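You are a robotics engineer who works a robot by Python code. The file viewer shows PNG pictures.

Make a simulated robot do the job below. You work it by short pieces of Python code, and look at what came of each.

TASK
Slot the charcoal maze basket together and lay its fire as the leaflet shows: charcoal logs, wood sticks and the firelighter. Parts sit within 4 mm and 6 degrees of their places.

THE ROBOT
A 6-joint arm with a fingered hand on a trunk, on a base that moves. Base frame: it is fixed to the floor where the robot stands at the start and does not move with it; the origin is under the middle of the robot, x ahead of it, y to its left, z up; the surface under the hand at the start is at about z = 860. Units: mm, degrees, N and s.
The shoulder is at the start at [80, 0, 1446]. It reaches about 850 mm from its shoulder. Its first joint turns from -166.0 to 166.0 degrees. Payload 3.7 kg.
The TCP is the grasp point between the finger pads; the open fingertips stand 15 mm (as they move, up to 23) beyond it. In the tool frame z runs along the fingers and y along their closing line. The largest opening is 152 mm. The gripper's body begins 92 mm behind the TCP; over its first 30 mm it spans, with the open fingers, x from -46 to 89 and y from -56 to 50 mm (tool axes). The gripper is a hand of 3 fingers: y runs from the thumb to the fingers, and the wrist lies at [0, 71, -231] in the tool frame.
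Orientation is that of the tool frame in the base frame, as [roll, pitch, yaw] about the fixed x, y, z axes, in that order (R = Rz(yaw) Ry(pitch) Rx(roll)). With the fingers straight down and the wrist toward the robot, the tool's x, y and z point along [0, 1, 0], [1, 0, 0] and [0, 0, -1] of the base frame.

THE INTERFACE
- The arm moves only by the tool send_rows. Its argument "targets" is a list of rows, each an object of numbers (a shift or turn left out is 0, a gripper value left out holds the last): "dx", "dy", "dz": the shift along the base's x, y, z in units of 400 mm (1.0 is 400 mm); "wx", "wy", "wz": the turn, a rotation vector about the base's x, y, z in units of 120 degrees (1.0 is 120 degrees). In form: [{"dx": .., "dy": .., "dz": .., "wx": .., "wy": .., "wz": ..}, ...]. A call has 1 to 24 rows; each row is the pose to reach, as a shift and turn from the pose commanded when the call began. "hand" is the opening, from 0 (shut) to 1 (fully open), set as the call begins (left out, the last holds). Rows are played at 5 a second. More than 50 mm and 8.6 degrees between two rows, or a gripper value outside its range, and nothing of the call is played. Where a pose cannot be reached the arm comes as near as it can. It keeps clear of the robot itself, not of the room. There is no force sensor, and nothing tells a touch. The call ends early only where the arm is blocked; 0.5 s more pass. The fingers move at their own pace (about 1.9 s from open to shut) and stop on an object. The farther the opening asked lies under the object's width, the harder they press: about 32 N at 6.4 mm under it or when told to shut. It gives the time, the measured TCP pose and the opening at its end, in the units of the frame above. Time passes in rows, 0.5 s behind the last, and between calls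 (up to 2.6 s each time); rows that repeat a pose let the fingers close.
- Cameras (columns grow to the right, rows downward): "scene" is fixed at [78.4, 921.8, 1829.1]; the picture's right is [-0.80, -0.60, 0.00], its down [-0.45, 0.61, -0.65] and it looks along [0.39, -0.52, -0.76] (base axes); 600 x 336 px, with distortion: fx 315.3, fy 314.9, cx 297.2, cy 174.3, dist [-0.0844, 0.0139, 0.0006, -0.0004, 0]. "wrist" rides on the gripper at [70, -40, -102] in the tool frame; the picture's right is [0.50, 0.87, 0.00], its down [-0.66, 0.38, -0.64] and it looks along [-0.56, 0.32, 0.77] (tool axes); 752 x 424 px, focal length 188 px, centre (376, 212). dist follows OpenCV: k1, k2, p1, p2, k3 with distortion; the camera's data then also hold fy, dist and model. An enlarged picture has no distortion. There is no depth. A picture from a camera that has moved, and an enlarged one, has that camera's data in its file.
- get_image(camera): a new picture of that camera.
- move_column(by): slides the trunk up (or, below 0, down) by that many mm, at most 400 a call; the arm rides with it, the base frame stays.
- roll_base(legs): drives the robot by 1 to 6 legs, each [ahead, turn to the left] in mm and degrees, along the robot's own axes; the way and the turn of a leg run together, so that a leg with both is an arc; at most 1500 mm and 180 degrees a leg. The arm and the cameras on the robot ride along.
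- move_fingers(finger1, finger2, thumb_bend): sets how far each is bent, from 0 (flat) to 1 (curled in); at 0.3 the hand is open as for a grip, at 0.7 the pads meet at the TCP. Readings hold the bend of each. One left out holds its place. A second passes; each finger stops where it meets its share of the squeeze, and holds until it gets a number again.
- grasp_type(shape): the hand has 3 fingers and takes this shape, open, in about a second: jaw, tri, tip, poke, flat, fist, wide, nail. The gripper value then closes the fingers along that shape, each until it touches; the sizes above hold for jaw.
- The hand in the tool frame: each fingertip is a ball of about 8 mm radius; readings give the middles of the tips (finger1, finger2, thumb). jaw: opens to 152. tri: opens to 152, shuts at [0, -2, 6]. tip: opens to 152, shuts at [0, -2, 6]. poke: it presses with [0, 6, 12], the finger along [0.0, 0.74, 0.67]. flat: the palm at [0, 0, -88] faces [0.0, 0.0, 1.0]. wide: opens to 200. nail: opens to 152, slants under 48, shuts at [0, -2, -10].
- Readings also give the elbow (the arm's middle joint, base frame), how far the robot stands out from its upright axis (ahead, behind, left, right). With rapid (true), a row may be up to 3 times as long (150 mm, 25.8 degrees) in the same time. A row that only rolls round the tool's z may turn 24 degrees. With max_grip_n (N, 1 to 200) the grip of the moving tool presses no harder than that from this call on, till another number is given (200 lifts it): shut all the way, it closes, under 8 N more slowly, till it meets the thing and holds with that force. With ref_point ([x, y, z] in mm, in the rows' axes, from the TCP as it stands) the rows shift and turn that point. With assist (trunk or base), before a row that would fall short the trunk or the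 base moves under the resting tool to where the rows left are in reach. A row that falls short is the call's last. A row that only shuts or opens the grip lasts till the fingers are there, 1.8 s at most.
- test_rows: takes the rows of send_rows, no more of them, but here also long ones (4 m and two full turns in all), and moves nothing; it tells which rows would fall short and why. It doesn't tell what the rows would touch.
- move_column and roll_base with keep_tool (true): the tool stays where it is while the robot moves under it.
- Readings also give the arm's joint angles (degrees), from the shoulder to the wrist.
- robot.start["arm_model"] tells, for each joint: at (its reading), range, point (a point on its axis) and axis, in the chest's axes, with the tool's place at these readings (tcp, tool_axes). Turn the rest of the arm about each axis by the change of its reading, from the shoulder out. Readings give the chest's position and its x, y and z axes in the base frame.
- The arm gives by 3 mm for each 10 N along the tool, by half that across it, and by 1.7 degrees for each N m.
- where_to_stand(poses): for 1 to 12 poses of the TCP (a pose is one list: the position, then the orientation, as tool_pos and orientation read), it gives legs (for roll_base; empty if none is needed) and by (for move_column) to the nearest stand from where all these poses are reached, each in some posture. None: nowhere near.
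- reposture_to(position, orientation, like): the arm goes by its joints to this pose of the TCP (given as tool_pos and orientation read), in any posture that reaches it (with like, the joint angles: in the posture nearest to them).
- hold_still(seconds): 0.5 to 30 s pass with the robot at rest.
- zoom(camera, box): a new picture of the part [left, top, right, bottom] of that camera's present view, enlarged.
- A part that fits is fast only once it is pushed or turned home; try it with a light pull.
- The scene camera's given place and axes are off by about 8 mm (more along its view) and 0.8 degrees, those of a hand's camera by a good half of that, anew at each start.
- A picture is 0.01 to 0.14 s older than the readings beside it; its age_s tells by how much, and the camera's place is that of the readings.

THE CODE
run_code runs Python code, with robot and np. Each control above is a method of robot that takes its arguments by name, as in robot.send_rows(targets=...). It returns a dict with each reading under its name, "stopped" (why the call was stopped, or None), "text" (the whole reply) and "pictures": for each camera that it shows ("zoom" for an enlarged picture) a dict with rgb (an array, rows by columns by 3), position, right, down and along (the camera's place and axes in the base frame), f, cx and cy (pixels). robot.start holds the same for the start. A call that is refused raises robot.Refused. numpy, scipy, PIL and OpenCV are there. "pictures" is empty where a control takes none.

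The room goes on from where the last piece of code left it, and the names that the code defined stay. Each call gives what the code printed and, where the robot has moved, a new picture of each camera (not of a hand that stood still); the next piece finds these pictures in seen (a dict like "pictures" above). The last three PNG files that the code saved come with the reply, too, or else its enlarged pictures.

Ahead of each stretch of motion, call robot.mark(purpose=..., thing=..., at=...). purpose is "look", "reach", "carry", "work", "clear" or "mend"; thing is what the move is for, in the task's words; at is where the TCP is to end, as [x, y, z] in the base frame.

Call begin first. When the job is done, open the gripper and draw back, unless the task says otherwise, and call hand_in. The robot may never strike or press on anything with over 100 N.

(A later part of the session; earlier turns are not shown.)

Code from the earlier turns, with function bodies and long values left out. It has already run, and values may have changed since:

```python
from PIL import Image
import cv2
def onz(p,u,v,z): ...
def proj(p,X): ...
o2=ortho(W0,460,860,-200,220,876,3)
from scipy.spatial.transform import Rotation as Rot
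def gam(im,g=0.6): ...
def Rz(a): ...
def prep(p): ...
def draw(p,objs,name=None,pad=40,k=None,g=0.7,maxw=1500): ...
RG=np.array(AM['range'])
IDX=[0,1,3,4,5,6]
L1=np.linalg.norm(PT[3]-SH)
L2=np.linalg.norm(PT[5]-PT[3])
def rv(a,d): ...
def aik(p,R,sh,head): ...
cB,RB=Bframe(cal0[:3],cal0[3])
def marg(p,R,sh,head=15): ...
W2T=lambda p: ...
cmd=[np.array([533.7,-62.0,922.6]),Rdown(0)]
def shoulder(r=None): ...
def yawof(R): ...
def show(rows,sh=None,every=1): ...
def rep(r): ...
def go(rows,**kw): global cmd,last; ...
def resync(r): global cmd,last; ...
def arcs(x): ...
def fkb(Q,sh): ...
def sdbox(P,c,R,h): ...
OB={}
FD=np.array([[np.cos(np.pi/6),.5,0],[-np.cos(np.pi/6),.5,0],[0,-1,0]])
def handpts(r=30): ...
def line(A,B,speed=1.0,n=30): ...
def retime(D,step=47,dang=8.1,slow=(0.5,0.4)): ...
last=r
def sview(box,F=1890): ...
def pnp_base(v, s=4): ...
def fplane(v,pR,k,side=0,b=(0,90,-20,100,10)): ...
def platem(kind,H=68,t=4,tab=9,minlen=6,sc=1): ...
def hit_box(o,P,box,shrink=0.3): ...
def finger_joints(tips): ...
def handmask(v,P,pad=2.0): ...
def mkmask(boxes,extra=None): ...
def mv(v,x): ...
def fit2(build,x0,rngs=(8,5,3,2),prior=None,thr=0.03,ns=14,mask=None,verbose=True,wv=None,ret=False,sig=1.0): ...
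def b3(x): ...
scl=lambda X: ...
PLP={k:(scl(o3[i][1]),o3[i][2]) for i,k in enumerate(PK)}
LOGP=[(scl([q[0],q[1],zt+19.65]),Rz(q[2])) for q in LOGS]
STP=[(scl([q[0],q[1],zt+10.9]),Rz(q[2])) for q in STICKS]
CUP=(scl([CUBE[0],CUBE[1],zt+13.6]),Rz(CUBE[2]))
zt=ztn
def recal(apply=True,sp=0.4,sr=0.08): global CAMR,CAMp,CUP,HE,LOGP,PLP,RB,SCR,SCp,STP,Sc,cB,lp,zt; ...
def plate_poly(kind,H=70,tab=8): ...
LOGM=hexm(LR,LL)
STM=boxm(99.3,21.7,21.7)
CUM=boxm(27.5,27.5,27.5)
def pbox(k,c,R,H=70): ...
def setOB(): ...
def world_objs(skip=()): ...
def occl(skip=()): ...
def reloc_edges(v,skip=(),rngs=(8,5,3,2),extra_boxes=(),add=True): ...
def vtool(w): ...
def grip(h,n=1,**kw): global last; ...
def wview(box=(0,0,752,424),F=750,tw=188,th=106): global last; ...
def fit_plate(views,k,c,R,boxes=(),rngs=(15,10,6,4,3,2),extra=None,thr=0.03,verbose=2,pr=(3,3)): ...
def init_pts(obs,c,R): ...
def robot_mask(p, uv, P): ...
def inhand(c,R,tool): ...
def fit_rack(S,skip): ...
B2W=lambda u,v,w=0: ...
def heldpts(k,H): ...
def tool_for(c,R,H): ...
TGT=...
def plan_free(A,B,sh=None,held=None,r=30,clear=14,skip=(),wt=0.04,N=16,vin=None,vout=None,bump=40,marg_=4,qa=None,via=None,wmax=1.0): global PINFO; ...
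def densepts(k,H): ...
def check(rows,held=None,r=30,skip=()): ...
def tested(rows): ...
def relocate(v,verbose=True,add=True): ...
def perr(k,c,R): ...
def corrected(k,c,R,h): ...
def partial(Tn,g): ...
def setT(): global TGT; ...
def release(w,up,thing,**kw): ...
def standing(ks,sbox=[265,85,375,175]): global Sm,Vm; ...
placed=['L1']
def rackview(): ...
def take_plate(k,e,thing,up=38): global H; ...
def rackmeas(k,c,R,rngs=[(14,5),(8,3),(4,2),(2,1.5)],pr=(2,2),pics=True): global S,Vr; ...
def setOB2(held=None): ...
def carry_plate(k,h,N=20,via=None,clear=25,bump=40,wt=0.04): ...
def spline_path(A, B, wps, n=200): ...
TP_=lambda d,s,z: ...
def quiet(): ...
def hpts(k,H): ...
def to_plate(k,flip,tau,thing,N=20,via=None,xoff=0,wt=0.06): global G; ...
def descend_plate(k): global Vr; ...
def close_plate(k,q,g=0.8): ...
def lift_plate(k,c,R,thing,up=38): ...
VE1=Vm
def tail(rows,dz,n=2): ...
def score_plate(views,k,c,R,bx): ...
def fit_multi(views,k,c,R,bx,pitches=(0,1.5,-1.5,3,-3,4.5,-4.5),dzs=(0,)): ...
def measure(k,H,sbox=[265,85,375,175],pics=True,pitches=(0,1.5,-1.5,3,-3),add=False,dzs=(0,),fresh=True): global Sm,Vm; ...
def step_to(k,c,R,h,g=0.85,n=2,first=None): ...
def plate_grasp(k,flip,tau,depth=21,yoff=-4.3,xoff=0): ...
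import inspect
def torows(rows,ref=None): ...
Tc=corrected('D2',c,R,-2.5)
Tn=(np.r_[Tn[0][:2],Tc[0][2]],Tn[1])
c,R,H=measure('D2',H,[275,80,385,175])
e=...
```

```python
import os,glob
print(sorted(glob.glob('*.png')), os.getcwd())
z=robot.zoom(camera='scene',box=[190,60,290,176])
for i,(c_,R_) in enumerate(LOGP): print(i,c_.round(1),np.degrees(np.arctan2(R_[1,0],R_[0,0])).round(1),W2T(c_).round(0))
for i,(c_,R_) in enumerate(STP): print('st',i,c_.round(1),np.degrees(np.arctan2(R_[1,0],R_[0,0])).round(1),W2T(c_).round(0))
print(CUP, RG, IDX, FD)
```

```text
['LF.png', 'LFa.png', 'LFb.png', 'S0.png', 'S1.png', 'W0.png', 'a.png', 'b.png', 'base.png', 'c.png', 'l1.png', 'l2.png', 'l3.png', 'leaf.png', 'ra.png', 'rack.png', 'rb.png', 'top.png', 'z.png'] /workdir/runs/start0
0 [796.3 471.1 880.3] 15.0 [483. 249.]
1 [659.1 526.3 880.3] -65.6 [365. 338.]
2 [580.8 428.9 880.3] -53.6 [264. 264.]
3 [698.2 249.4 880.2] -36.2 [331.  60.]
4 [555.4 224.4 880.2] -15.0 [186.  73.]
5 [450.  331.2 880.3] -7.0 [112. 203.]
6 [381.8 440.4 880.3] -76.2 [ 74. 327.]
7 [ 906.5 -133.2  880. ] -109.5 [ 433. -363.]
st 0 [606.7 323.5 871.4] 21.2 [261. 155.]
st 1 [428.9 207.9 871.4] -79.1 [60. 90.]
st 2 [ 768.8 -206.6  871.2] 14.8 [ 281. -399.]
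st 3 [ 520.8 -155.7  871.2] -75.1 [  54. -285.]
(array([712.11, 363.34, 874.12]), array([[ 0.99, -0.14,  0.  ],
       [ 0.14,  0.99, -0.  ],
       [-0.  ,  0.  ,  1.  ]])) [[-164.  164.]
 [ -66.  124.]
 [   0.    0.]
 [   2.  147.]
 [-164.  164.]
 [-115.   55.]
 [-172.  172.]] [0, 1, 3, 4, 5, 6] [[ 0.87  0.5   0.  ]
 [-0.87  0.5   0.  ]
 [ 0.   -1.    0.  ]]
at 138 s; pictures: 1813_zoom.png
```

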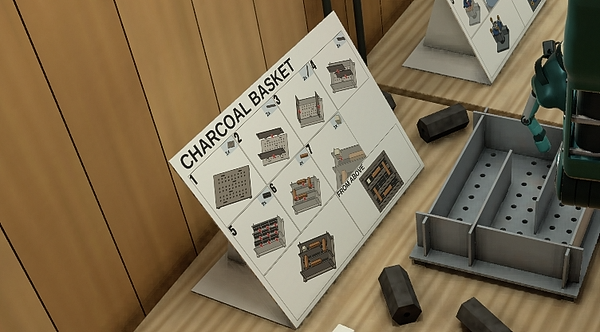

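View /workdir/runs/start0/LF.png

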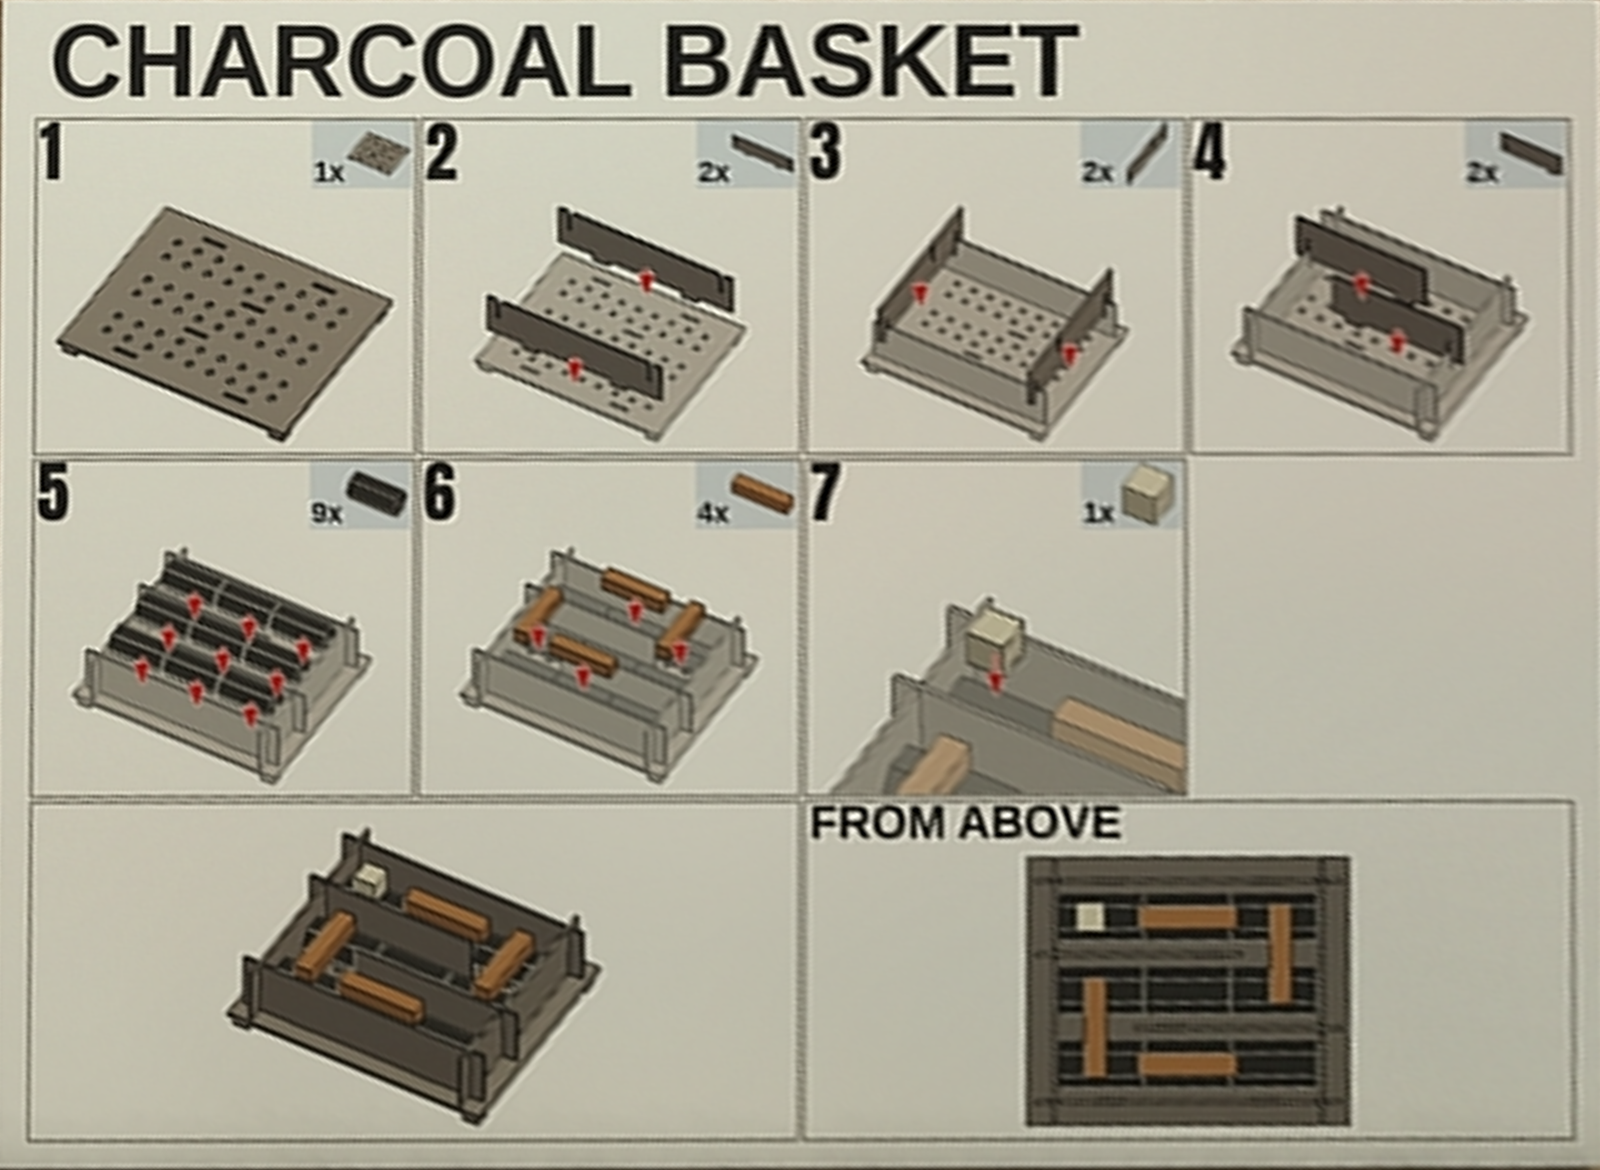

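View /workdir/runs/start0/top.png

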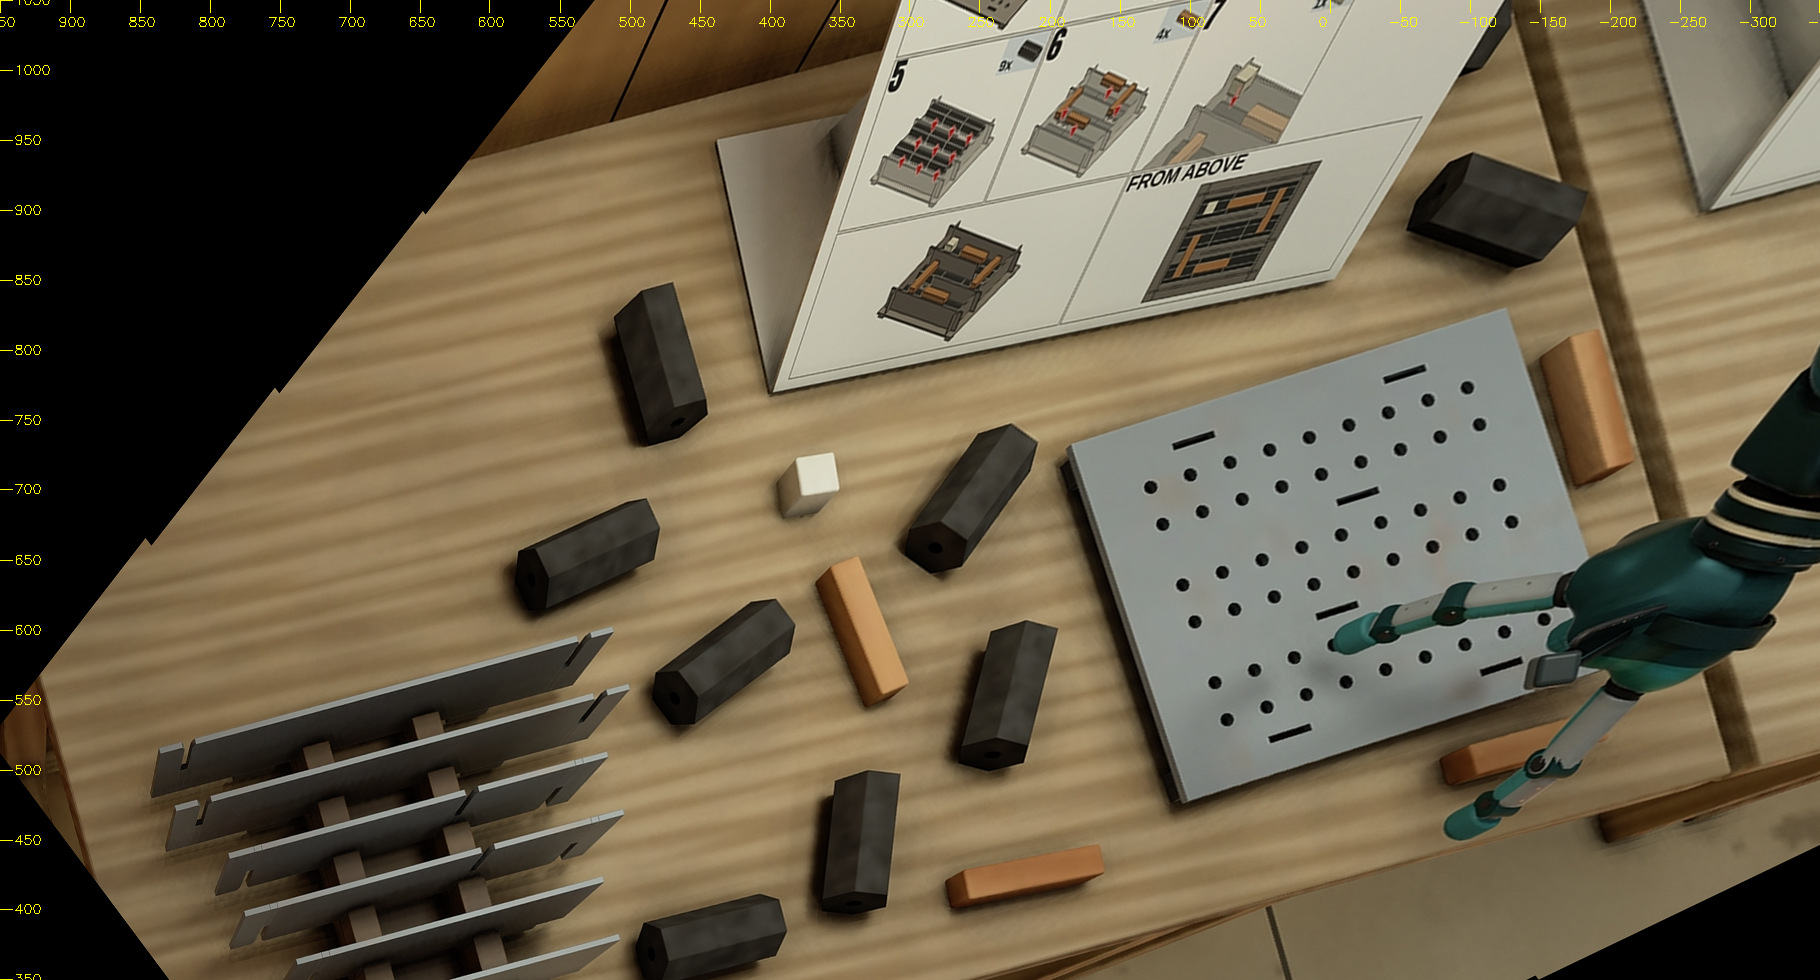

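```python
print(LOGM[0]); print(STM[0].max(0),CUM[0].max(0)); print(last.keys())
for k,v in OB.items(): print(k,v[0].round(0),v[2].round(0))
```

```text
[[-43.1   23.05   0.  ]
 [-43.1   11.53  19.96]
 [-43.1  -11.52  19.96]
 [-43.1  -23.05   0.  ]
 [-43.1  -11.53 -19.96]
 [-43.1   11.53 -19.96]
 [ 43.1   23.05   0.  ]
 [ 43.1   11.53  19.96]
 [ 43.1  -11.52  19.96]
 [ 43.1  -23.05   0.  ]
 [ 43.1  -11.53 -19.96]
 [ 43.1   11.53 -19.96]]
[49.65 10.85 10.85] [13.75 13.75 13.75]
dict_keys(['stopped', 'text', 'time', 'tool_pos', 'orientation', 'width', 'shape', 'bend', 'fingertips', 'joint angles', 'elbow', "joints allow a turn about the tool's z of", 'trunk travel left (down, up)', 'robot x, y, heading', 'stands out', 'chest position', 'chest axes', 'pictures'])
table [650. 350. 811.] [310. 620.  50.]
leaflet [904. 187. 993.] [210. 154.   5.]
leafstand [925. 191. 862.] [210.  95.   3.]
wall [1007.  446. 1300.] [  50. 1500.  800.]
base [658. -21. 871.] [165. 135.  10.]
rack [432. 662. 879.] [125.  52.  19.]
log0 [796. 471. 880.] [43. 23. 20.]
log1 [659. 526. 880.] [43. 23. 20.]
log2 [581. 429. 880.] [43. 23. 20.]
log3 [698. 249. 880.] [43. 23. 20.]
log4 [555. 224. 880.] [43. 23. 20.]
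log5 [450. 331. 880.] [43. 23. 20.]
log6 [382. 440. 880.] [43. 23. 20.]
log7 [ 906. -133.  880.] [43. 23. 20.]
log8 [1010.  -65.  881.] [50. 35. 20.]
stick0 [607. 324. 871.] [50. 11. 11.]
stick1 [429. 208. 871.] [50. 11. 11.]
stick2 [ 769. -207.  871.] [50. 11. 11.]
stick3 [ 521. -156.  871.] [50. 11. 11.]
cube [712. 363. 874.] [14. 14. 14.]
L1 [764.  12. 916.] [157.   2.  35.]
column [ 209.  145. 1000.] [ 90. 125. 700.]
L2 [552. -55. 916.] [157.   2.  35.]
fat [658. -21. 881.] [158. 131.  70.]
E1 [617. 109. 916.] [131.   2.  35.]
E2 [ 699. -152.  916.] [131.   2.  35.]
D1 [678.  38. 916.] [106.   2.  35.]
at 138 s; pictures: none, as the robot has not moved
```

```python
S8=prep(sview([255,75,310,118])) or None
S8=sview([255,75,310,118]); prep(S8); prep(VE1)
c8=np.array([1010,-65,880.2]); R8=Rz(-35)
draw(VE1,[(LOGM,c8,R8),(LOGM,*LOGP[7])],'a.png',pad=80,maxw=1100); draw(S8,[(LOGM,c8,R8),(LOGM,*LOGP[7])],'b.png',pad=60,maxw=1100)
```

```text
Traceback (most recent call last):
  File "code105", line 1, in <module>
    S8=prep(sview([255,75,310,118])) or None
       ^^^^^^^^^^^^^^^^^^^^^^^^^^^^^^^^^^^^^
ValueError: The truth value of an array with more than one element is ambiguous. Use a.any() or a.all()
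at 138 s; pictures: 1814_zoom.png
```

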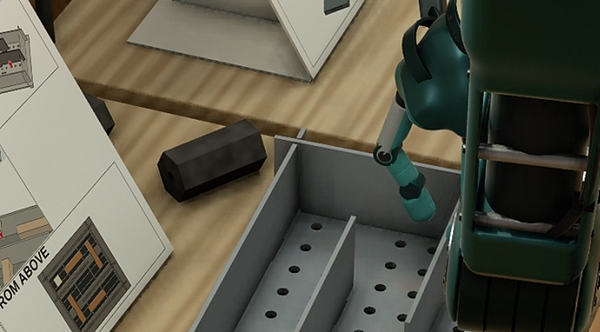

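```python
S8=sview([255,75,310,118]); prep(S8); prep(VE1)
c8=np.array([1010,-65,880.2]); R8=Rz(-35)
draw(VE1,[(LOGM,c8,R8),(LOGM,*LOGP[7])],'a.png',pad=80,maxw=1100); draw(S8,[(LOGM,c8,R8),(LOGM,*LOGP[7])],'b.png',pad=60,maxw=1100)
print(VE1['position'],VE1['rgb'].shape,VE1['f'],proj(VE1,c8[None]),proj(S8,c8[None]))
```

```text
[ 576.04   54.97 1085.24] (1472, 2993, 3) 750 [[ 374.09 1010.06]] [[ 74.74 161.73]]
at 138 s; pictures: a.png, b.png
```

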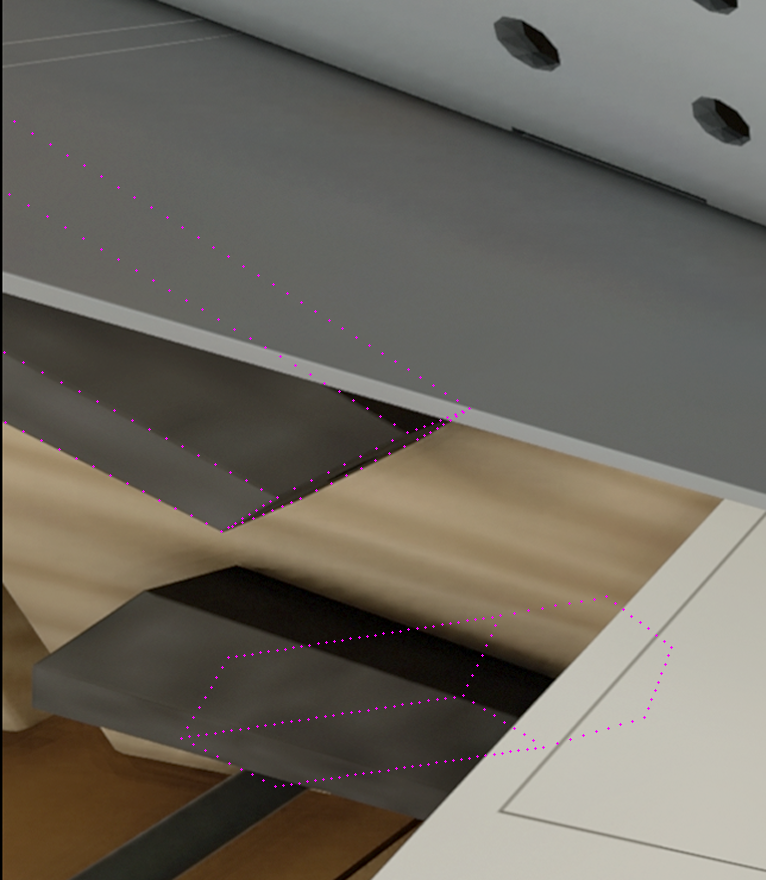

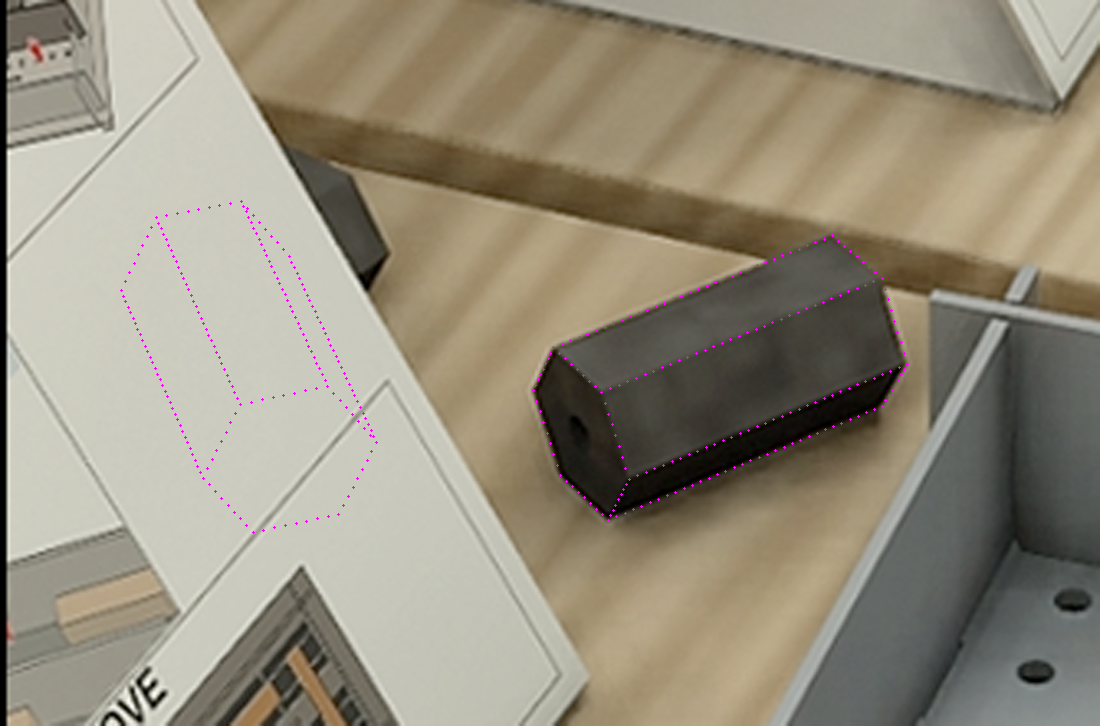

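```python
def cropinfo(p,objs,pad,maxw):
    pts=np.vstack([proj(p,c+m[0]@R.T) for m,c,R in objs]); Hh,Ww=p['rgb'].shape[:2]
    l,t=np.clip(pts.min(0)-pad,0,[Ww-2,Hh-2]).astype(int); r,b=np.clip(pts.max(0)+pad,0,[Ww,Hh]).astype(int)
    return np.array([l,t]),min(4,maxw/(r-l),maxw*0.8/(b-t))
o_,k_=cropinfo(VE1,[(LOGM,c8,R8),(LOGM,*LOGP[7])],80,1100)
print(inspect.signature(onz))
for uv,z in (((236,566),0),((556,680),0),((147,591),20),((515,728),20),((32,664),40),((32,707),40),((425,820),40)):
    print(uv,onz(VE1,o_+(np.array(uv)+.5)/k_-.5,zt+z))
o2,k2=cropinfo(S8,[(LOGM,c8,R8),(LOGM,*LOGP[7])],60,1100)
for uv,z in (((352,176),40),((389,252),20),((372,288),0),((290,148),40)): print(uv,onz(S8,o2+(np.array(uv)+.5)/k2-.5,zt+z))
```

```text
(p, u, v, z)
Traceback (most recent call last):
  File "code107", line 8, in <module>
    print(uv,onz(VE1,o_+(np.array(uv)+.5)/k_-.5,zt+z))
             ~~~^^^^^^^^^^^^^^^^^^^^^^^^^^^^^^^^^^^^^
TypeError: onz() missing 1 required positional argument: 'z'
at 138 s; pictures: none, as the robot has not moved
```

```python
for uv,z in (((236,566),0),((556,680),0),((147,591),20),((515,728),20),((32,664),40),((32,707),40),((425,820),40)):
    print(uv,onz(VE1,*(o_+(np.array(uv)+.5)/k_-.5),zt+z))
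o2,k2=cropinfo(S8,[(LOGM,c8,R8),(LOGM,*LOGP[7])],60,1100)
for uv,z in (((352,176),40),((389,252),20),((372,288),0),((290,148),40)): print(uv,onz(S8,*(o2+(np.array(uv)+.5)/k2-.5),zt+z))
```

```text
(236, 566) [1023.38 -125.37  860.2 ]
(556, 680) [1024.15  -52.9   860.2 ]
(147, 591) [1010.88 -124.51  880.2 ]
(515, 728) [1019.31  -47.7   880.2 ]
(32, 664) [1021.91 -125.42  900.2 ]
(32, 707) [1045.33 -125.62  900.2 ]
(425, 820) [1046.52  -48.58  900.2 ]
(352, 176) [1021.94 -124.91  900.2 ]
(389, 252) [1011.65 -125.71  880.2 ]
(372, 288) [1024.31 -131.85  860.2 ]
(290, 148) [1043.57 -125.25  900.2 ]
at 138 s; pictures: none, as the robot has not moved
```

```python
def fit_flat(views,m,c,R,boxes=(),rngs=(6,4,3,2),pr=(3,3),extra=None,verbose=1,thr=0.03):
    for v in views: prep(v)
    mk=lambda x:(c+[x[0],x[1],0],Rz(x[2])@R)
    x=fit2(lambda x:(views,[(m,*mk(x))]),np.zeros(3),rngs=rngs,mask=mkmask(list(boxes),extra),prior=lambda x:np.r_[x[:2]/pr[0],x[2]/pr[1]],verbose=verbose,ns=24,thr=thr)
    print('flat corr',x); return mk(x)
c8,R8=fit_flat([VE1,S8],LOGM,np.array([1034.3,-82.1,880.2]),Rz(89.3),boxes=[OB['leaflet']]); print(c8,np.degrees(np.arctan2(R8[1,0],R8[0,0])))
if len(LOGP)==8: LOGP.append((c8,R8))
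draw(VE1,[(LOGM,c8,R8)],'a.png',pad=60,maxw=800); draw(S8,[(LOGM,c8,R8)],'b.png',pad=60,maxw=700)
RH=57.9
def pinch(c,R,t,side,lam,dz=10,r=RH,piv=0):
    # tool pose for an end pinch; t: the free finger, side: on which side (object y) it stands, lam: lean that raises it
    y=R[:,1]*side; up=R[:,2]; l=np.radians(lam); n=y*np.cos(l)+up*np.sin(l); z=-up*np.cos(l)+y*np.sin(l)
    nt=FD[t]; zt_=np.array([0,0,1.]); Rt=np.stack([n,np.cross(z,n),z],1)@np.stack([nt,np.cross(zt_,nt),zt_],1).T
    Rt=rv(R[:,1],piv)@Rt
    return c+up*dz-Rt@(-nt*r/2+[0,0,6]),Rt
def logT(u,v,w=20): return B2W(u,v,w),RB.copy()
sh=shoulder(); print(RB)
for v in(-74,0,74):
  for u in(-64,0,64):
    print('place',u,v)
    for side in(1,-1):
      for t in range(3):
        s=''
        for lam in(0,10,20):
            P=pinch(*logT(u,v),t,side,lam); Pu=(P[0]+[0,0,85],P[1]); Pp=pinch(*logT(u*1.33,v),t,side,lam,dz=38,piv=-25*np.sign(u))
            m=[marg(*X,*sh) for X in(P,Pu,Pp)]; s+=' | %3.0f %3.0f %3.0f J7 %4.0f'%(m[0][0],m[1][0],m[2][0],m[0][1][6] if m[0][1] is not None else 0)
        if max(marg(*pinch(*logT(u,v),t,side,l),*sh)[0] for l in(0,10,20))>8: print('   side',side,'t',t,'psi %4.0f'%yawof(P[1]),s)
```

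```text
n 117 med 0.34 inl 0.89 sd 
flat corr [ 0.66 -0.49 -0.38]
[1034.96  -82.59  880.2 ] 88.92157700460598
[[ 0.3   0.95  0.  ]
 [-0.95  0.3  -0.  ]
 [-0.   -0.    1.  ]]
place -64 -74
   side 1 t 1 psi   77  |  29  14   9 J7 -110 |  28  12  12 J7 -114 |  26   9  15 J7 -122
   side 1 t 2 psi -163  |  24   9   3 J7  103 |  19   8   3 J7   94 |  14   5   3 J7   87
   side -1 t 0 psi  137  |  21   9  11 J7  151 |   6   6   8 J7  166 |  -5   0   6 J7  177
place 0 -74
   side 1 t 1 psi   77  |  34  19  29 J7 -118 |  36  20  30 J7 -122 |  34  18  28 J7 -129
   side 1 t 2 psi -163  |  22   8  17 J7  102 |  19   8  15 J7   95 |  16   7  13 J7   89
   side -1 t 0 psi  137  |  22  15  20 J7  150 |  12  11  11 J7  160 |   3   7   5 J7  169
place 64 -74
   side 1 t 1 psi   77  |  38  23  44 J7 -122 |  42  25  39 J7 -126 |  40  28  37 J7 -132
   side 1 t 2 psi -163  |  23   9  40 J7   99 |  21   9  34 J7   94 |  18   9  27 J7   88
   side -1 t 0 psi  137  |  22  16  37 J7  150 |  15  13  11 J7  157 |   8  11  -7 J7  164
place -64 0
   side 1 t 1 psi   77  |  21   7   6 J7 -101 |  29  13   9 J7 -101 |  30  14  13 J7 -103
   side 1 t 2 psi -163  |  34  18  13 J7  117 |  33  21  15 J7  107 |  30  21  16 J7   97
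place 0 0
   side 1 t 1 psi   77  |  28  13  23 J7 -108 |  34  18  29 J7 -109 |  38  23  33 J7 -112
   side 1 t 2 psi -163  |  31  16  26 J7  112 |  31  18  26 J7  105 |  28  19  25 J7   96
place 64 0
   side 1 t 1 psi   77  |  34  19  43 J7 -112 |  38  22  45 J7 -115 |  44  26  41 J7 -118
   side 1 t 2 psi -163  |  31  17  44 J7  108 |  30  18  45 J7  101 |  29  19  40 J7   94
place -64 74
   side 1 t 1 psi   77  |  17   4   6 J7  -94 |  24   9   8 J7  -93 |  33  16  13 J7  -92
   side 1 t 2 psi -163  |  41  25  22 J7  128 |  43  26  26 J7  119 |  44  26  28 J7  107
   side -1 t 0 psi  137  |  10   6   1 J7 -162 |  12   6   1 J7 -160 |  13   4   1 J7 -159
place 0 74
   side 1 t 1 psi   77  |  24  11  20 J7 -100 |  30  15  25 J7 -100 |  37  20  32 J7 -101
   side 1 t 2 psi -163  |  39  23  34 J7  121 |  40  27  36 J7  113 |  41  30  37 J7  104
place 64 74
   side 1 t 1 psi   77  |  32  18  37 J7 -103 |  36  21  45 J7 -105 |  42  25  49 J7 -107
   side 1 t 2 psi -163  |  39  24  51 J7  115 |  39  27  50 J7  108 |  39  29  51 J7   99
at 138 s; pictures: a.png, b.png
```

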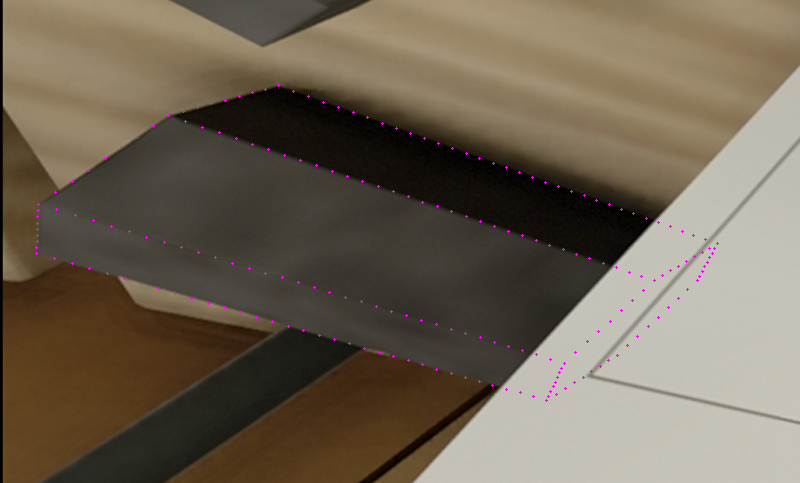

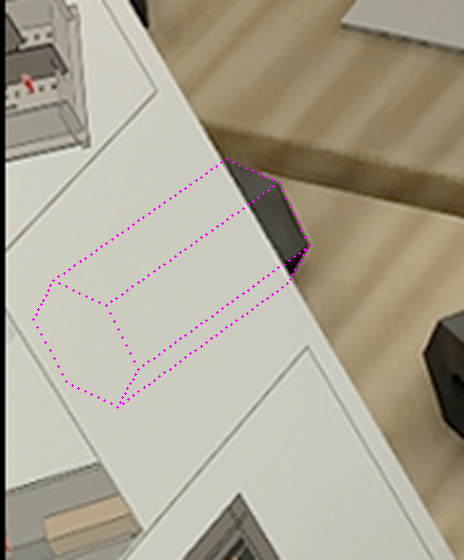

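```python
def hand_spheres(r):
    rs=np.broadcast_to(r,3); P=[];Rr=[]
    for F in finger_joints([FD[k]*rs[k]+[0,0,6] for k in range(3)]):
        for (a,b),(ra,rb),n in zip(zip(F[:-1],F[1:]),((8,9),(9.5,10),(11,12)),(4,5,6)):
            for s in np.linspace(0,1,n+1)[:-1]: P.append(a+(b-a)*s); Rr.append(ra+(rb-ra)*s)
        P+=[F[1],F[2],F[3]]; Rr+=[10.8,12,14]
    P+=[[0,0,-135],[0,10,-160],[63,-44,-108],[0,35,-190],[0,71,-231]]; Rr+=[55,52,22,45,55]
    return np.array(P,float),np.array(Rr,float)
def hexsd(P,c,R):
    q=(P-c)@R; a=np.radians([90,30,150]); d2=np.abs(q[:,1:]@np.array([np.cos(a),np.sin(a)])).max(1)-19.96; d1=np.abs(q[:,0])-43.1
    return np.hypot(np.maximum(d1,0),np.maximum(d2,0))+np.minimum(np.maximum(d1,d2),0)
def clr(T,r,skip=()):
    HP,HR=hand_spheres(r); W=T[0]+HP@T[1].T; best=(1e9,'')
    for k,o in OB.items():
        if k in skip or k=='fat': continue
        d=((hexsd(W,o[0],o[1]) if k.startswith('log') else sdbox(W,*o))-HR).min()
        if d<best[0]: best=(d,k)
    return best
setOB2()
for i,(c_,R_) in enumerate(LOGP):
    print('log',i)
    for t in(1,2,0):
      for side in(1,-1):
        s='';ok=False
        for lam in(0,10,20):
            P=pinch(c_,R_,t,side,lam); shh=sh[0]-[0,0,0 if i<7 else 180]; m=[marg(P[0]+[0,0,z],P[1],shh,sh[1]) for z in(0,50)]; cl=clr(P,66,skip=('log%d'%i,'table')); ok|=m[0][0]>2
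            s+=' | %3.0f %3.0f J7 %4.0f %3.0f %-8s'%(m[0][0],m[1][0],m[0][1][6] if m[0][1] is not None else 0,*cl)
        if ok: print('   t',t,'side %2d'%side,'psi %4.0f'%yawof(P[1]),s)
```

```text
log 0
   t 1 side  1 psi  165  |  26  36 J7 -109  34 leaflet  |  37  39 J7 -114  16 leaflet  |  43  43 J7 -118   1 leaflet 
   t 2 side  1 psi  -75  |  21  31 J7   99  55 log1     |  22  30 J7   91  39 leaflet  |  18  30 J7   83  28 leaflet 
   t 2 side -1 psi  105  |  10   8 J7  -62 -15 leaflet  | -99   6 J7    0 -11 leaflet  | -99 -99 J7    0  -7 leaflet 
   t 0 side -1 psi -135  |  10   8 J7  162 -14 leaflet  |   3   3 J7  169 -12 leaflet  |  -3   0 J7  175  -7 leaflet 
log 1
   t 1 side  1 psi   84  |   4  -9 J7  -27  63 log0     |   2  -9 J7  -25  63 log0     |   3  -7 J7  -20  59 log2    
   t 1 side -1 psi  -96  |  30  26 J7  142   5 log2     |  29  24 J7  143  12 log2     |  28  22 J7  144  23 log2    
   t 2 side  1 psi -156  |  32  27 J7 -140  63 log0     |  41  34 J7 -131  63 log0     |  54  44 J7 -118  63 log0    
   t 0 side  1 psi  -36  |  21  12 J7   79  63 log0     |  25  16 J7   78  63 log0     |  32  22 J7   77  63 log0    
   t 0 side -1 psi  144  |  16   7 J7  -80   5 log2     |  13   4 J7  -87  12 log2     |  13   2 J7  -92  23 log2    
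log 2
   t 1 side -1 psi  -84  |  35  25 J7  125  19 log5     |  34  25 J7  130  28 log5     |  25  16 J7  135  35 stick0  
   t 2 side  1 psi -144  |  20  16 J7 -152  -7 log1     |  31  25 J7 -141   3 log1     |  39  27 J7 -122  15 log1    
   t 0 side  1 psi  -24  |   6  -2 J7   74  -7 log1     |  12   4 J7   70   3 log1     |  21  12 J7   65  15 log1    
   t 0 side -1 psi  156  |  15   7 J7  -87  19 log5     |  10   2 J7  -97  28 log5     |   6  -3 J7 -104  35 stick0  
log 3
   t 1 side  1 psi  114  |  18  10 J7  -90  29 cube     |  26  17 J7  -89  29 base     |  36  26 J7  -89  26 L1      
   t 2 side  1 psi -126  |  42  32 J7  125  29 cube     |  41  31 J7  113  29 base     |  43  32 J7  100  26 L1      
   t 0 side -1 psi  174  |  12   9 J7 -160  19 base     |  16  12 J7 -156  24 D1       |  17  12 J7 -155  29 D1      
log 4
   t 1 side  1 psi  135  |  22  13 J7  -86  -0 stick0   |  24  13 J7  -88  16 stick0   |  23  11 J7 -104  32 stick0  
   t 2 side  1 psi -105  |  28  16 J7   94  -0 stick0   |  17  10 J7   78  16 stick0   |   3  -3 J7   69  32 stick0  
   t 0 side -1 psi -165  |  24  13 J7  126  14 base     |  -7  -7 J7 -179  25 base     |  16  11 J7 -156  41 L2      
log 5
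   t 1 side  1 psi  143  |  -7 -16 J7  -54  41 log6     |   0  -9 J7  -44  43 stick0   |   7  -2 J7  -31  43 stick0  
   t 1 side -1 psi  -37  |  19  11 J7   76   1 stick1   |  17   8 J7   95  17 stick1   |  11   2 J7  108  33 stick1  
   t 2 side  1 psi  -97  |  -4  -5 J7  176  41 log6     |   2  -0 J7  170  43 stick0   |  19  16 J7  113  43 stick0  
   t 0 side  1 psi   23  |  -8 -17 J7   52  41 log6     |  -1 -11 J7   42  43 stick0   |   5  -4 J7   29  43 stick0  
   t 0 side -1 psi -157  |  21  14 J7  -79   1 stick1   |  19  10 J7  -97  17 stick1   |  13   3 J7 -110  33 stick1  
log 6
   t 1 side -1 psi -106  |  35  24 J7 -128  22 log5     |  32  22 J7 -140  22 log5     |  18  19 J7 -154  21 log5    
   t 2 side  1 psi -166  |  16   8 J7  -88  24 log5     |  10   3 J7  -82  24 log5     |   4  -1 J7  -77  24 log5    
   t 2 side -1 psi   14  |  13   5 J7   84  22 log5     |   7   0 J7   79  22 log5     |   1  -4 J7   74  21 log5    
   t 0 side  1 psi  -46  |  36  25 J7  123  24 log5     |  33  22 J7  133  24 log5     |  25  22 J7  147  24 log5    
log 7
   t 1 side  1 psi   41  | -99 -99 J7    0  36 log8     | -99   3 J7    0  25 E2       |  17  10 J7  -70   9 E2      
   t 1 side -1 psi -139  |  19  12 J7  103  -3 E2       |   1   7 J7  101  -3 E2       | -99 -99 J7    0  -4 E2      
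   t 2 side  1 psi  161  |  10   8 J7  162  36 log8     |  11   9 J7  161  38 leaflet  |  14  11 J7  158  35 leaflet 
   t 0 side -1 psi  101  |  31  24 J7 -135  -3 E2       |  18  22 J7 -136  -3 E2       | -99   3 J7    0  -4 E2      
log 8
   t 2 side -1 psi  179  | -99 -99 J7    0 -43 wall     | -99 -99 J7    0 -38 wall     |   6  13 J7  132 -34 wall
at 138 s; pictures: none, as the robot has not moved
```

```python
print('L',L1,L2,last['stands out'],last['trunk travel left (down, up)'],last['robot x, y, heading'],W2T(LOGP[8][0]),W2T(OB['wall'][0]))
def armclr(T,sh,keys=('leaflet','wall')):
    m,q=marg(*T,*sh)
    if q is None: return -99
    _,_,J=fkb(q[IDX][None],sh); J=[j[0] for j in J]
    S=[(J[1]+(J[2]-J[1])*t,62) for t in np.linspace(0,1,8)]+[(J[2]+(J[4]-J[2])*t,52) for t in np.linspace(0,1,12)]
    P=np.array([s[0] for s in S]); r=np.array([s[1] for s in S]); return min((sdbox(P,*OB[k])-r).min() for k in keys)
for i,opts in((7,[(2,1,l) for l in(10,20,25)]+[(1,1,l) for l in(20,25)]),(8,[(t,1,l) for t in(0,1,2) for l in(0,-6,-12,-20)])):
    for t,side,lam in opts:
        s=''
        for dzs in(0,60,120,180,240,300):
            shh=(sh[0]-[0,0,dzs],sh[1]); P=pinch(*LOGP[i],t,side,lam); m=marg(*P,*shh); so,mm=aik(*P,*shh)
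            s+=' | %3.0f (%4.0f) J7 %4.0f a%3.0f'%(m[0],mm,m[1][6] if m[1] is not None else 0,armclr(P,shh))
        print(i,t,side,lam,'psi %.0f'%yawof(P[1]),s,clr(P,66,skip=('log7','log8','table')))
```

```text
L 343.1350900155797 264.02630550761415 [272.0, 268.0, 304.0, 424.0] [-839.0, 1.0] [352.9, 181.7, 14.5] [ 569.96 -347.64] [680. 170.]
7 2 1 10 psi 161  | -99 ( -14) J7    0 a-99 |   9 (  19) J7  149 a128 |  16 (  47) J7  156 a128 |  11 (  71) J7  161 a128 |   9 (  88) J7  163 a128 |   6 (  99) J7  166 a128 (np.float64(37.91181874960194), 'leaflet')
7 2 1 20 psi 161  |   2 (   4) J7  103 a142 |  20 (  40) J7  142 a142 |  20 (  71) J7  152 a142 |  14 (  98) J7  158 a142 |  10 ( 118) J7  162 a142 |   7 ( 132) J7  165 a142 (np.float64(34.533284707287905), 'leaflet')
7 2 1 25 psi 161  |   4 (   9) J7   95 a147 |  23 (  47) J7  135 a147 |  24 (  80) J7  148 a147 |  16 ( 108) J7  156 a147 |  11 ( 131) J7  161 a147 |   8 ( 146) J7  164 a147 (np.float64(33.106138662246444), 'leaflet')
7 1 1 20 psi 41  | -99 ( -41) J7    0 a-99 | -99 ( -11) J7    0 a-99 |   7 (  14) J7  -63 a 60 |  17 (  34) J7  -70 a 60 |   9 (  48) J7  -76 a 60 |   2 (  56) J7  -81 a 60 (np.float64(8.53472458736713), 'E2')
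7 1 1 25 psi 41  | -99 ( -25) J7    0 a-99 |   3 (   6) J7  -54 a 70 |  16 (  32) J7  -64 a 70 |  18 (  53) J7  -70 a 70 |   9 (  68) J7  -76 a 70 |   3 (  77) J7  -81 a 70 (np.float64(1.152524807867664), 'E2')
8 0 1 0 psi 119  | -99 ( -76) J7    0 a-99 | -99 ( -47) J7    0 a-99 | -99 ( -23) J7    0 a-99 | -99 (  -3) J7    0 a-99 |   5 (  11) J7 -138 a-15 |  10 (  19) J7 -143 a-15 (np.float64(-17.36791753103023), 'leaflet')
8 0 1 -6 psi 119  | -99 ( -61) J7    0 a-99 | -99 ( -31) J7    0 a-99 | -99 (  -5) J7    0 a-99 |   8 (  16) J7 -134 a  2 |  16 (  32) J7 -140 a  2 |  21 (  41) J7 -143 a  2 (np.float64(-2.645306482733588), 'leaflet')
8 0 1 -12 psi 119  | -99 ( -49) J7    0 a-99 | -99 ( -17) J7    0 a-99 |   5 (  11) J7 -126 a 17 |  17 (  33) J7 -135 a 17 |  25 (  50) J7 -139 a 17 |  30 (  61) J7 -142 a 17 (np.float64(2.3148707803579214), 'leaflet')
8 0 1 -20 psi 119  | -99 ( -38) J7    0 a-99 | -99 (  -3) J7    0 a-99 |  13 (  27) J7 -127 a 33 |  26 (  52) J7 -133 a 33 |  34 (  72) J7 -138 a 33 |  32 (  85) J7 -140 a 33 (np.float64(5.309566989434906), 'leaflet')
8 1 1 0 psi -121  | -99 (-124) J7    0 a-99 | -99 ( -97) J7    0 a-99 | -99 ( -74) J7    0 a-99 | -99 ( -56) J7    0 a-99 | -99 ( -43) J7    0 a-99 | -99 ( -35) J7    0 a-99 (np.float64(-9.5408485665385), 'wall')
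8 1 1 -6 psi -121  | -99 (-110) J7    0 a-99 | -99 ( -81) J7    0 a-99 | -99 ( -57) J7    0 a-99 | -99 ( -38) J7    0 a-99 | -99 ( -24) J7    0 a-99 | -99 ( -15) J7    0 a-99 (np.float64(2.1598830816849244), 'wall')
8 1 1 -12 psi -121  | -99 ( -98) J7    0 a-99 | -99 ( -69) J7    0 a-99 | -99 ( -43) J7    0 a-99 | -99 ( -22) J7    0 a-99 | -99 (  -7) J7    0 a-99 |   2 (   3) J7   86 a 93 (np.float64(12.672893299359885), 'leaflet')
8 1 1 -20 psi -121  | -99 ( -88) J7    0 a-99 | -99 ( -56) J7    0 a-99 | -99 ( -28) J7    0 a-99 | -99 (  -5) J7    0 a-99 |   6 (  12) J7   79 a101 |  12 (  25) J7   88 a 99 (np.float64(8.92298511283041), 'leaflet')
8 2 1 0 psi -1  | -99 (-183) J7    0 a-99 | -99 (-158) J7    0 a-99 | -99 (-137) J7    0 a-99 | -99 (-120) J7    0 a-99 | -99 (-108) J7    0 a-99 | -99 (-102) J7    0 a-99 (np.float64(-35.369414175573795), 'wall')
8 2 1 -6 psi -1  | -99 (-161) J7    0 a-99 | -99 (-135) J7    0 a-99 | -99 (-114) J7    0 a-99 | -99 ( -97) J7    0 a-99 | -99 ( -85) J7    0 a-99 | -99 ( -78) J7    0 a-99 (np.float64(-21.60379166395208), 'leaflet')
8 2 1 -12 psi -1  | -99 (-140) J7    0 a-99 | -99 (-114) J7    0 a-99 | -99 ( -92) J7    0 a-99 | -99 ( -75) J7    0 a-99 | -99 ( -63) J7    0 a-99 | -99 ( -55) J7    0 a-99 (np.float64(-23.8652345646924), 'leaflet')
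8 2 1 -20 psi -1  | -99 (-115) J7    0 a-99 | -99 ( -88) J7    0 a-99 | -99 ( -65) J7    0 a-99 | -99 ( -47) J7    0 a-99 | -99 ( -33) J7    0 a-99 | -99 ( -26) J7    0 a-99 (np.float64(-23.39770742970432), 'leaflet')
at 138 s; pictures: none, as the robot has not moved
```

```python
def boxmodel(h):
    V=np.array([[x,y,z] for x in(-1,1) for y in(-1,1) for z in(-1,1)],float); E=[]
    for i in range(8):
        for j in range(i+1,8):
            d=np.nonzero(V[i]!=V[j])[0]
            if len(d)==1:
                o=[a for a in range(3) if a!=d[0]]; E.append((i,j,np.eye(3)[o[0]]*V[i][o[0]],np.eye(3)[o[1]]*V[i][o[1]]))
    return V*h,E
SL=sview([170,0,330,190],F=1100)
ob=lambda k:(boxmodel(OB[k][2]),OB[k][0],OB[k][1])
im=draw(SL,[ob('leaflet'),ob('leafstand'),ob('table'),(LOGM,*LOGP[8])],'a.png',pad=2000,maxw=1400)
draw(VE1,[ob('leaflet'),ob('leafstand'),ob('table'),(LOGM,*LOGP[8])],'b.png',pad=2000,maxw=1500)
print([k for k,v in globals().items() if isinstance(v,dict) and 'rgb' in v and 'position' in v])
```

```text
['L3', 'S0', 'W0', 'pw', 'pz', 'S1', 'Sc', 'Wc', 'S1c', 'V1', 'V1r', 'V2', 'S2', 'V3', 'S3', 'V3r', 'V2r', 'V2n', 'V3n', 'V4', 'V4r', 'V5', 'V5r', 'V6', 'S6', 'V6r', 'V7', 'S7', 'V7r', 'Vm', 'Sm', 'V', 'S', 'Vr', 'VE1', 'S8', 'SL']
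at 138 s; pictures: a.png, b.png
```

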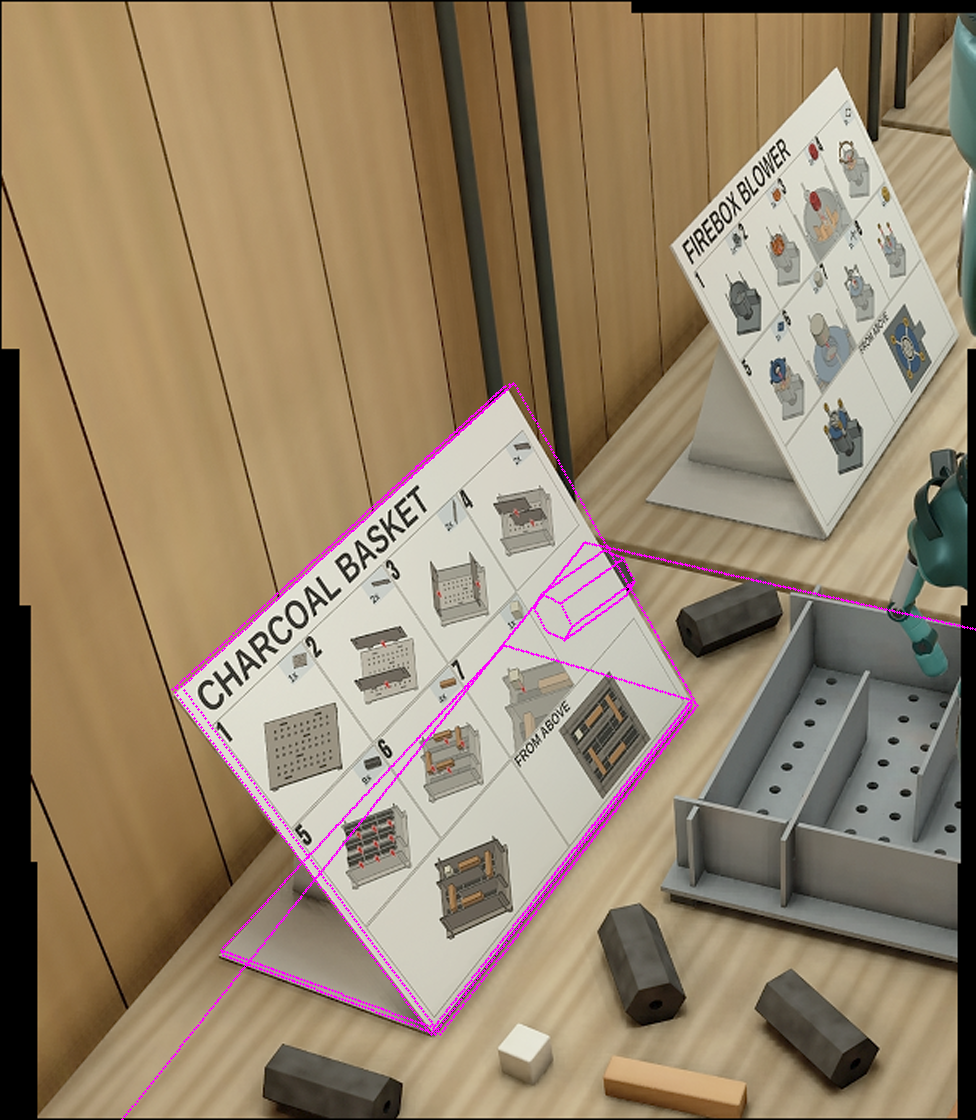

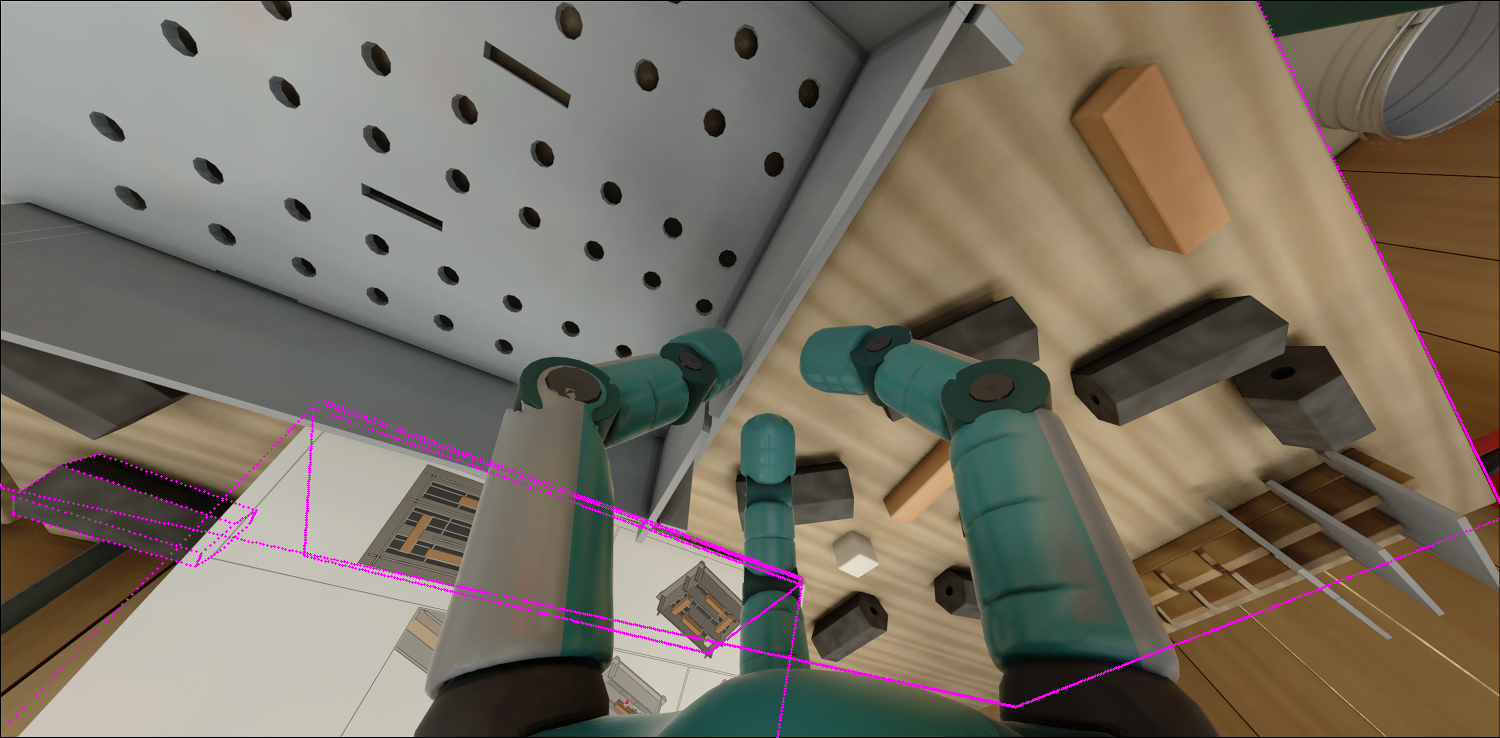

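```python
oS,kS=cropinfo(SL,[ob('leaflet'),ob('leafstand'),ob('table'),(LOGM,*LOGP[8])],2000,1400)
oV,kV=cropinfo(VE1,[ob('leaflet'),ob('leafstand'),ob('table'),(LOGM,*LOGP[8])],2000,1500)
fS=lambda u,v:oS+(np.array([u,v])+.5)/kS-.5; fV=lambda u,v:oV+(np.array([u,v])+.5)/kV-.5
for uv in((250,863),(128,1007),(40,1115),(608,438),(875,138),(900,106)): p_=onz(SL,*fS(*uv),zt); print(uv,p_,W2T(p_))
def planeof(v,a,b):
    d=[v['right']*(x[0]-v['cx'])/v['f']+v['down']*(x[1]-v['cy'])/v['f']+v['along'] for x in(a,b)]; n=np.cross(*d); return n/np.linalg.norm(n),v['position']
pS=planeof(SL,fS(444,5),fS(493,385)); pV=planeof(VE1,fV(2,603),fV(100,548))
for z in(900,1100):
    A=np.array([pS[0],pV[0],[0,0,1]]); x=np.linalg.solve(A,[pS[0]@pS[1],pV[0]@pV[1],z]); print('post',x,W2T(x))
Image.fromarray(cv2.resize(gam(VE1['rgb'][800:1300,0:700],0.6),None,fx=2,fy=2)).save('a.png')
```

```text
(250, 863) [1036.09  333.48  860.2 ] [678.74  53.95]
(128, 1007) [993.3  494.97 860.2 ] [679.21 221.02]
(40, 1115) [962.99 600.32 860.2 ] [677.19 330.63]
(608, 438) [1213.42 -328.02  860.2 ] [ 678.83 -630.9 ]
(875, 138) [ 1401.77 -1098.3    860.2 ] [  661.39 -1423.68]
(900, 106) [ 1431.61 -1202.     860.2 ] [  663.37 -1531.57]
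post [1156.33 -119.01  900.  ] [ 677.77 -414.23]
post [1182.9  -146.07 1100.  ] [ 696.43 -447.25]
at 138 s; pictures: a.png
```

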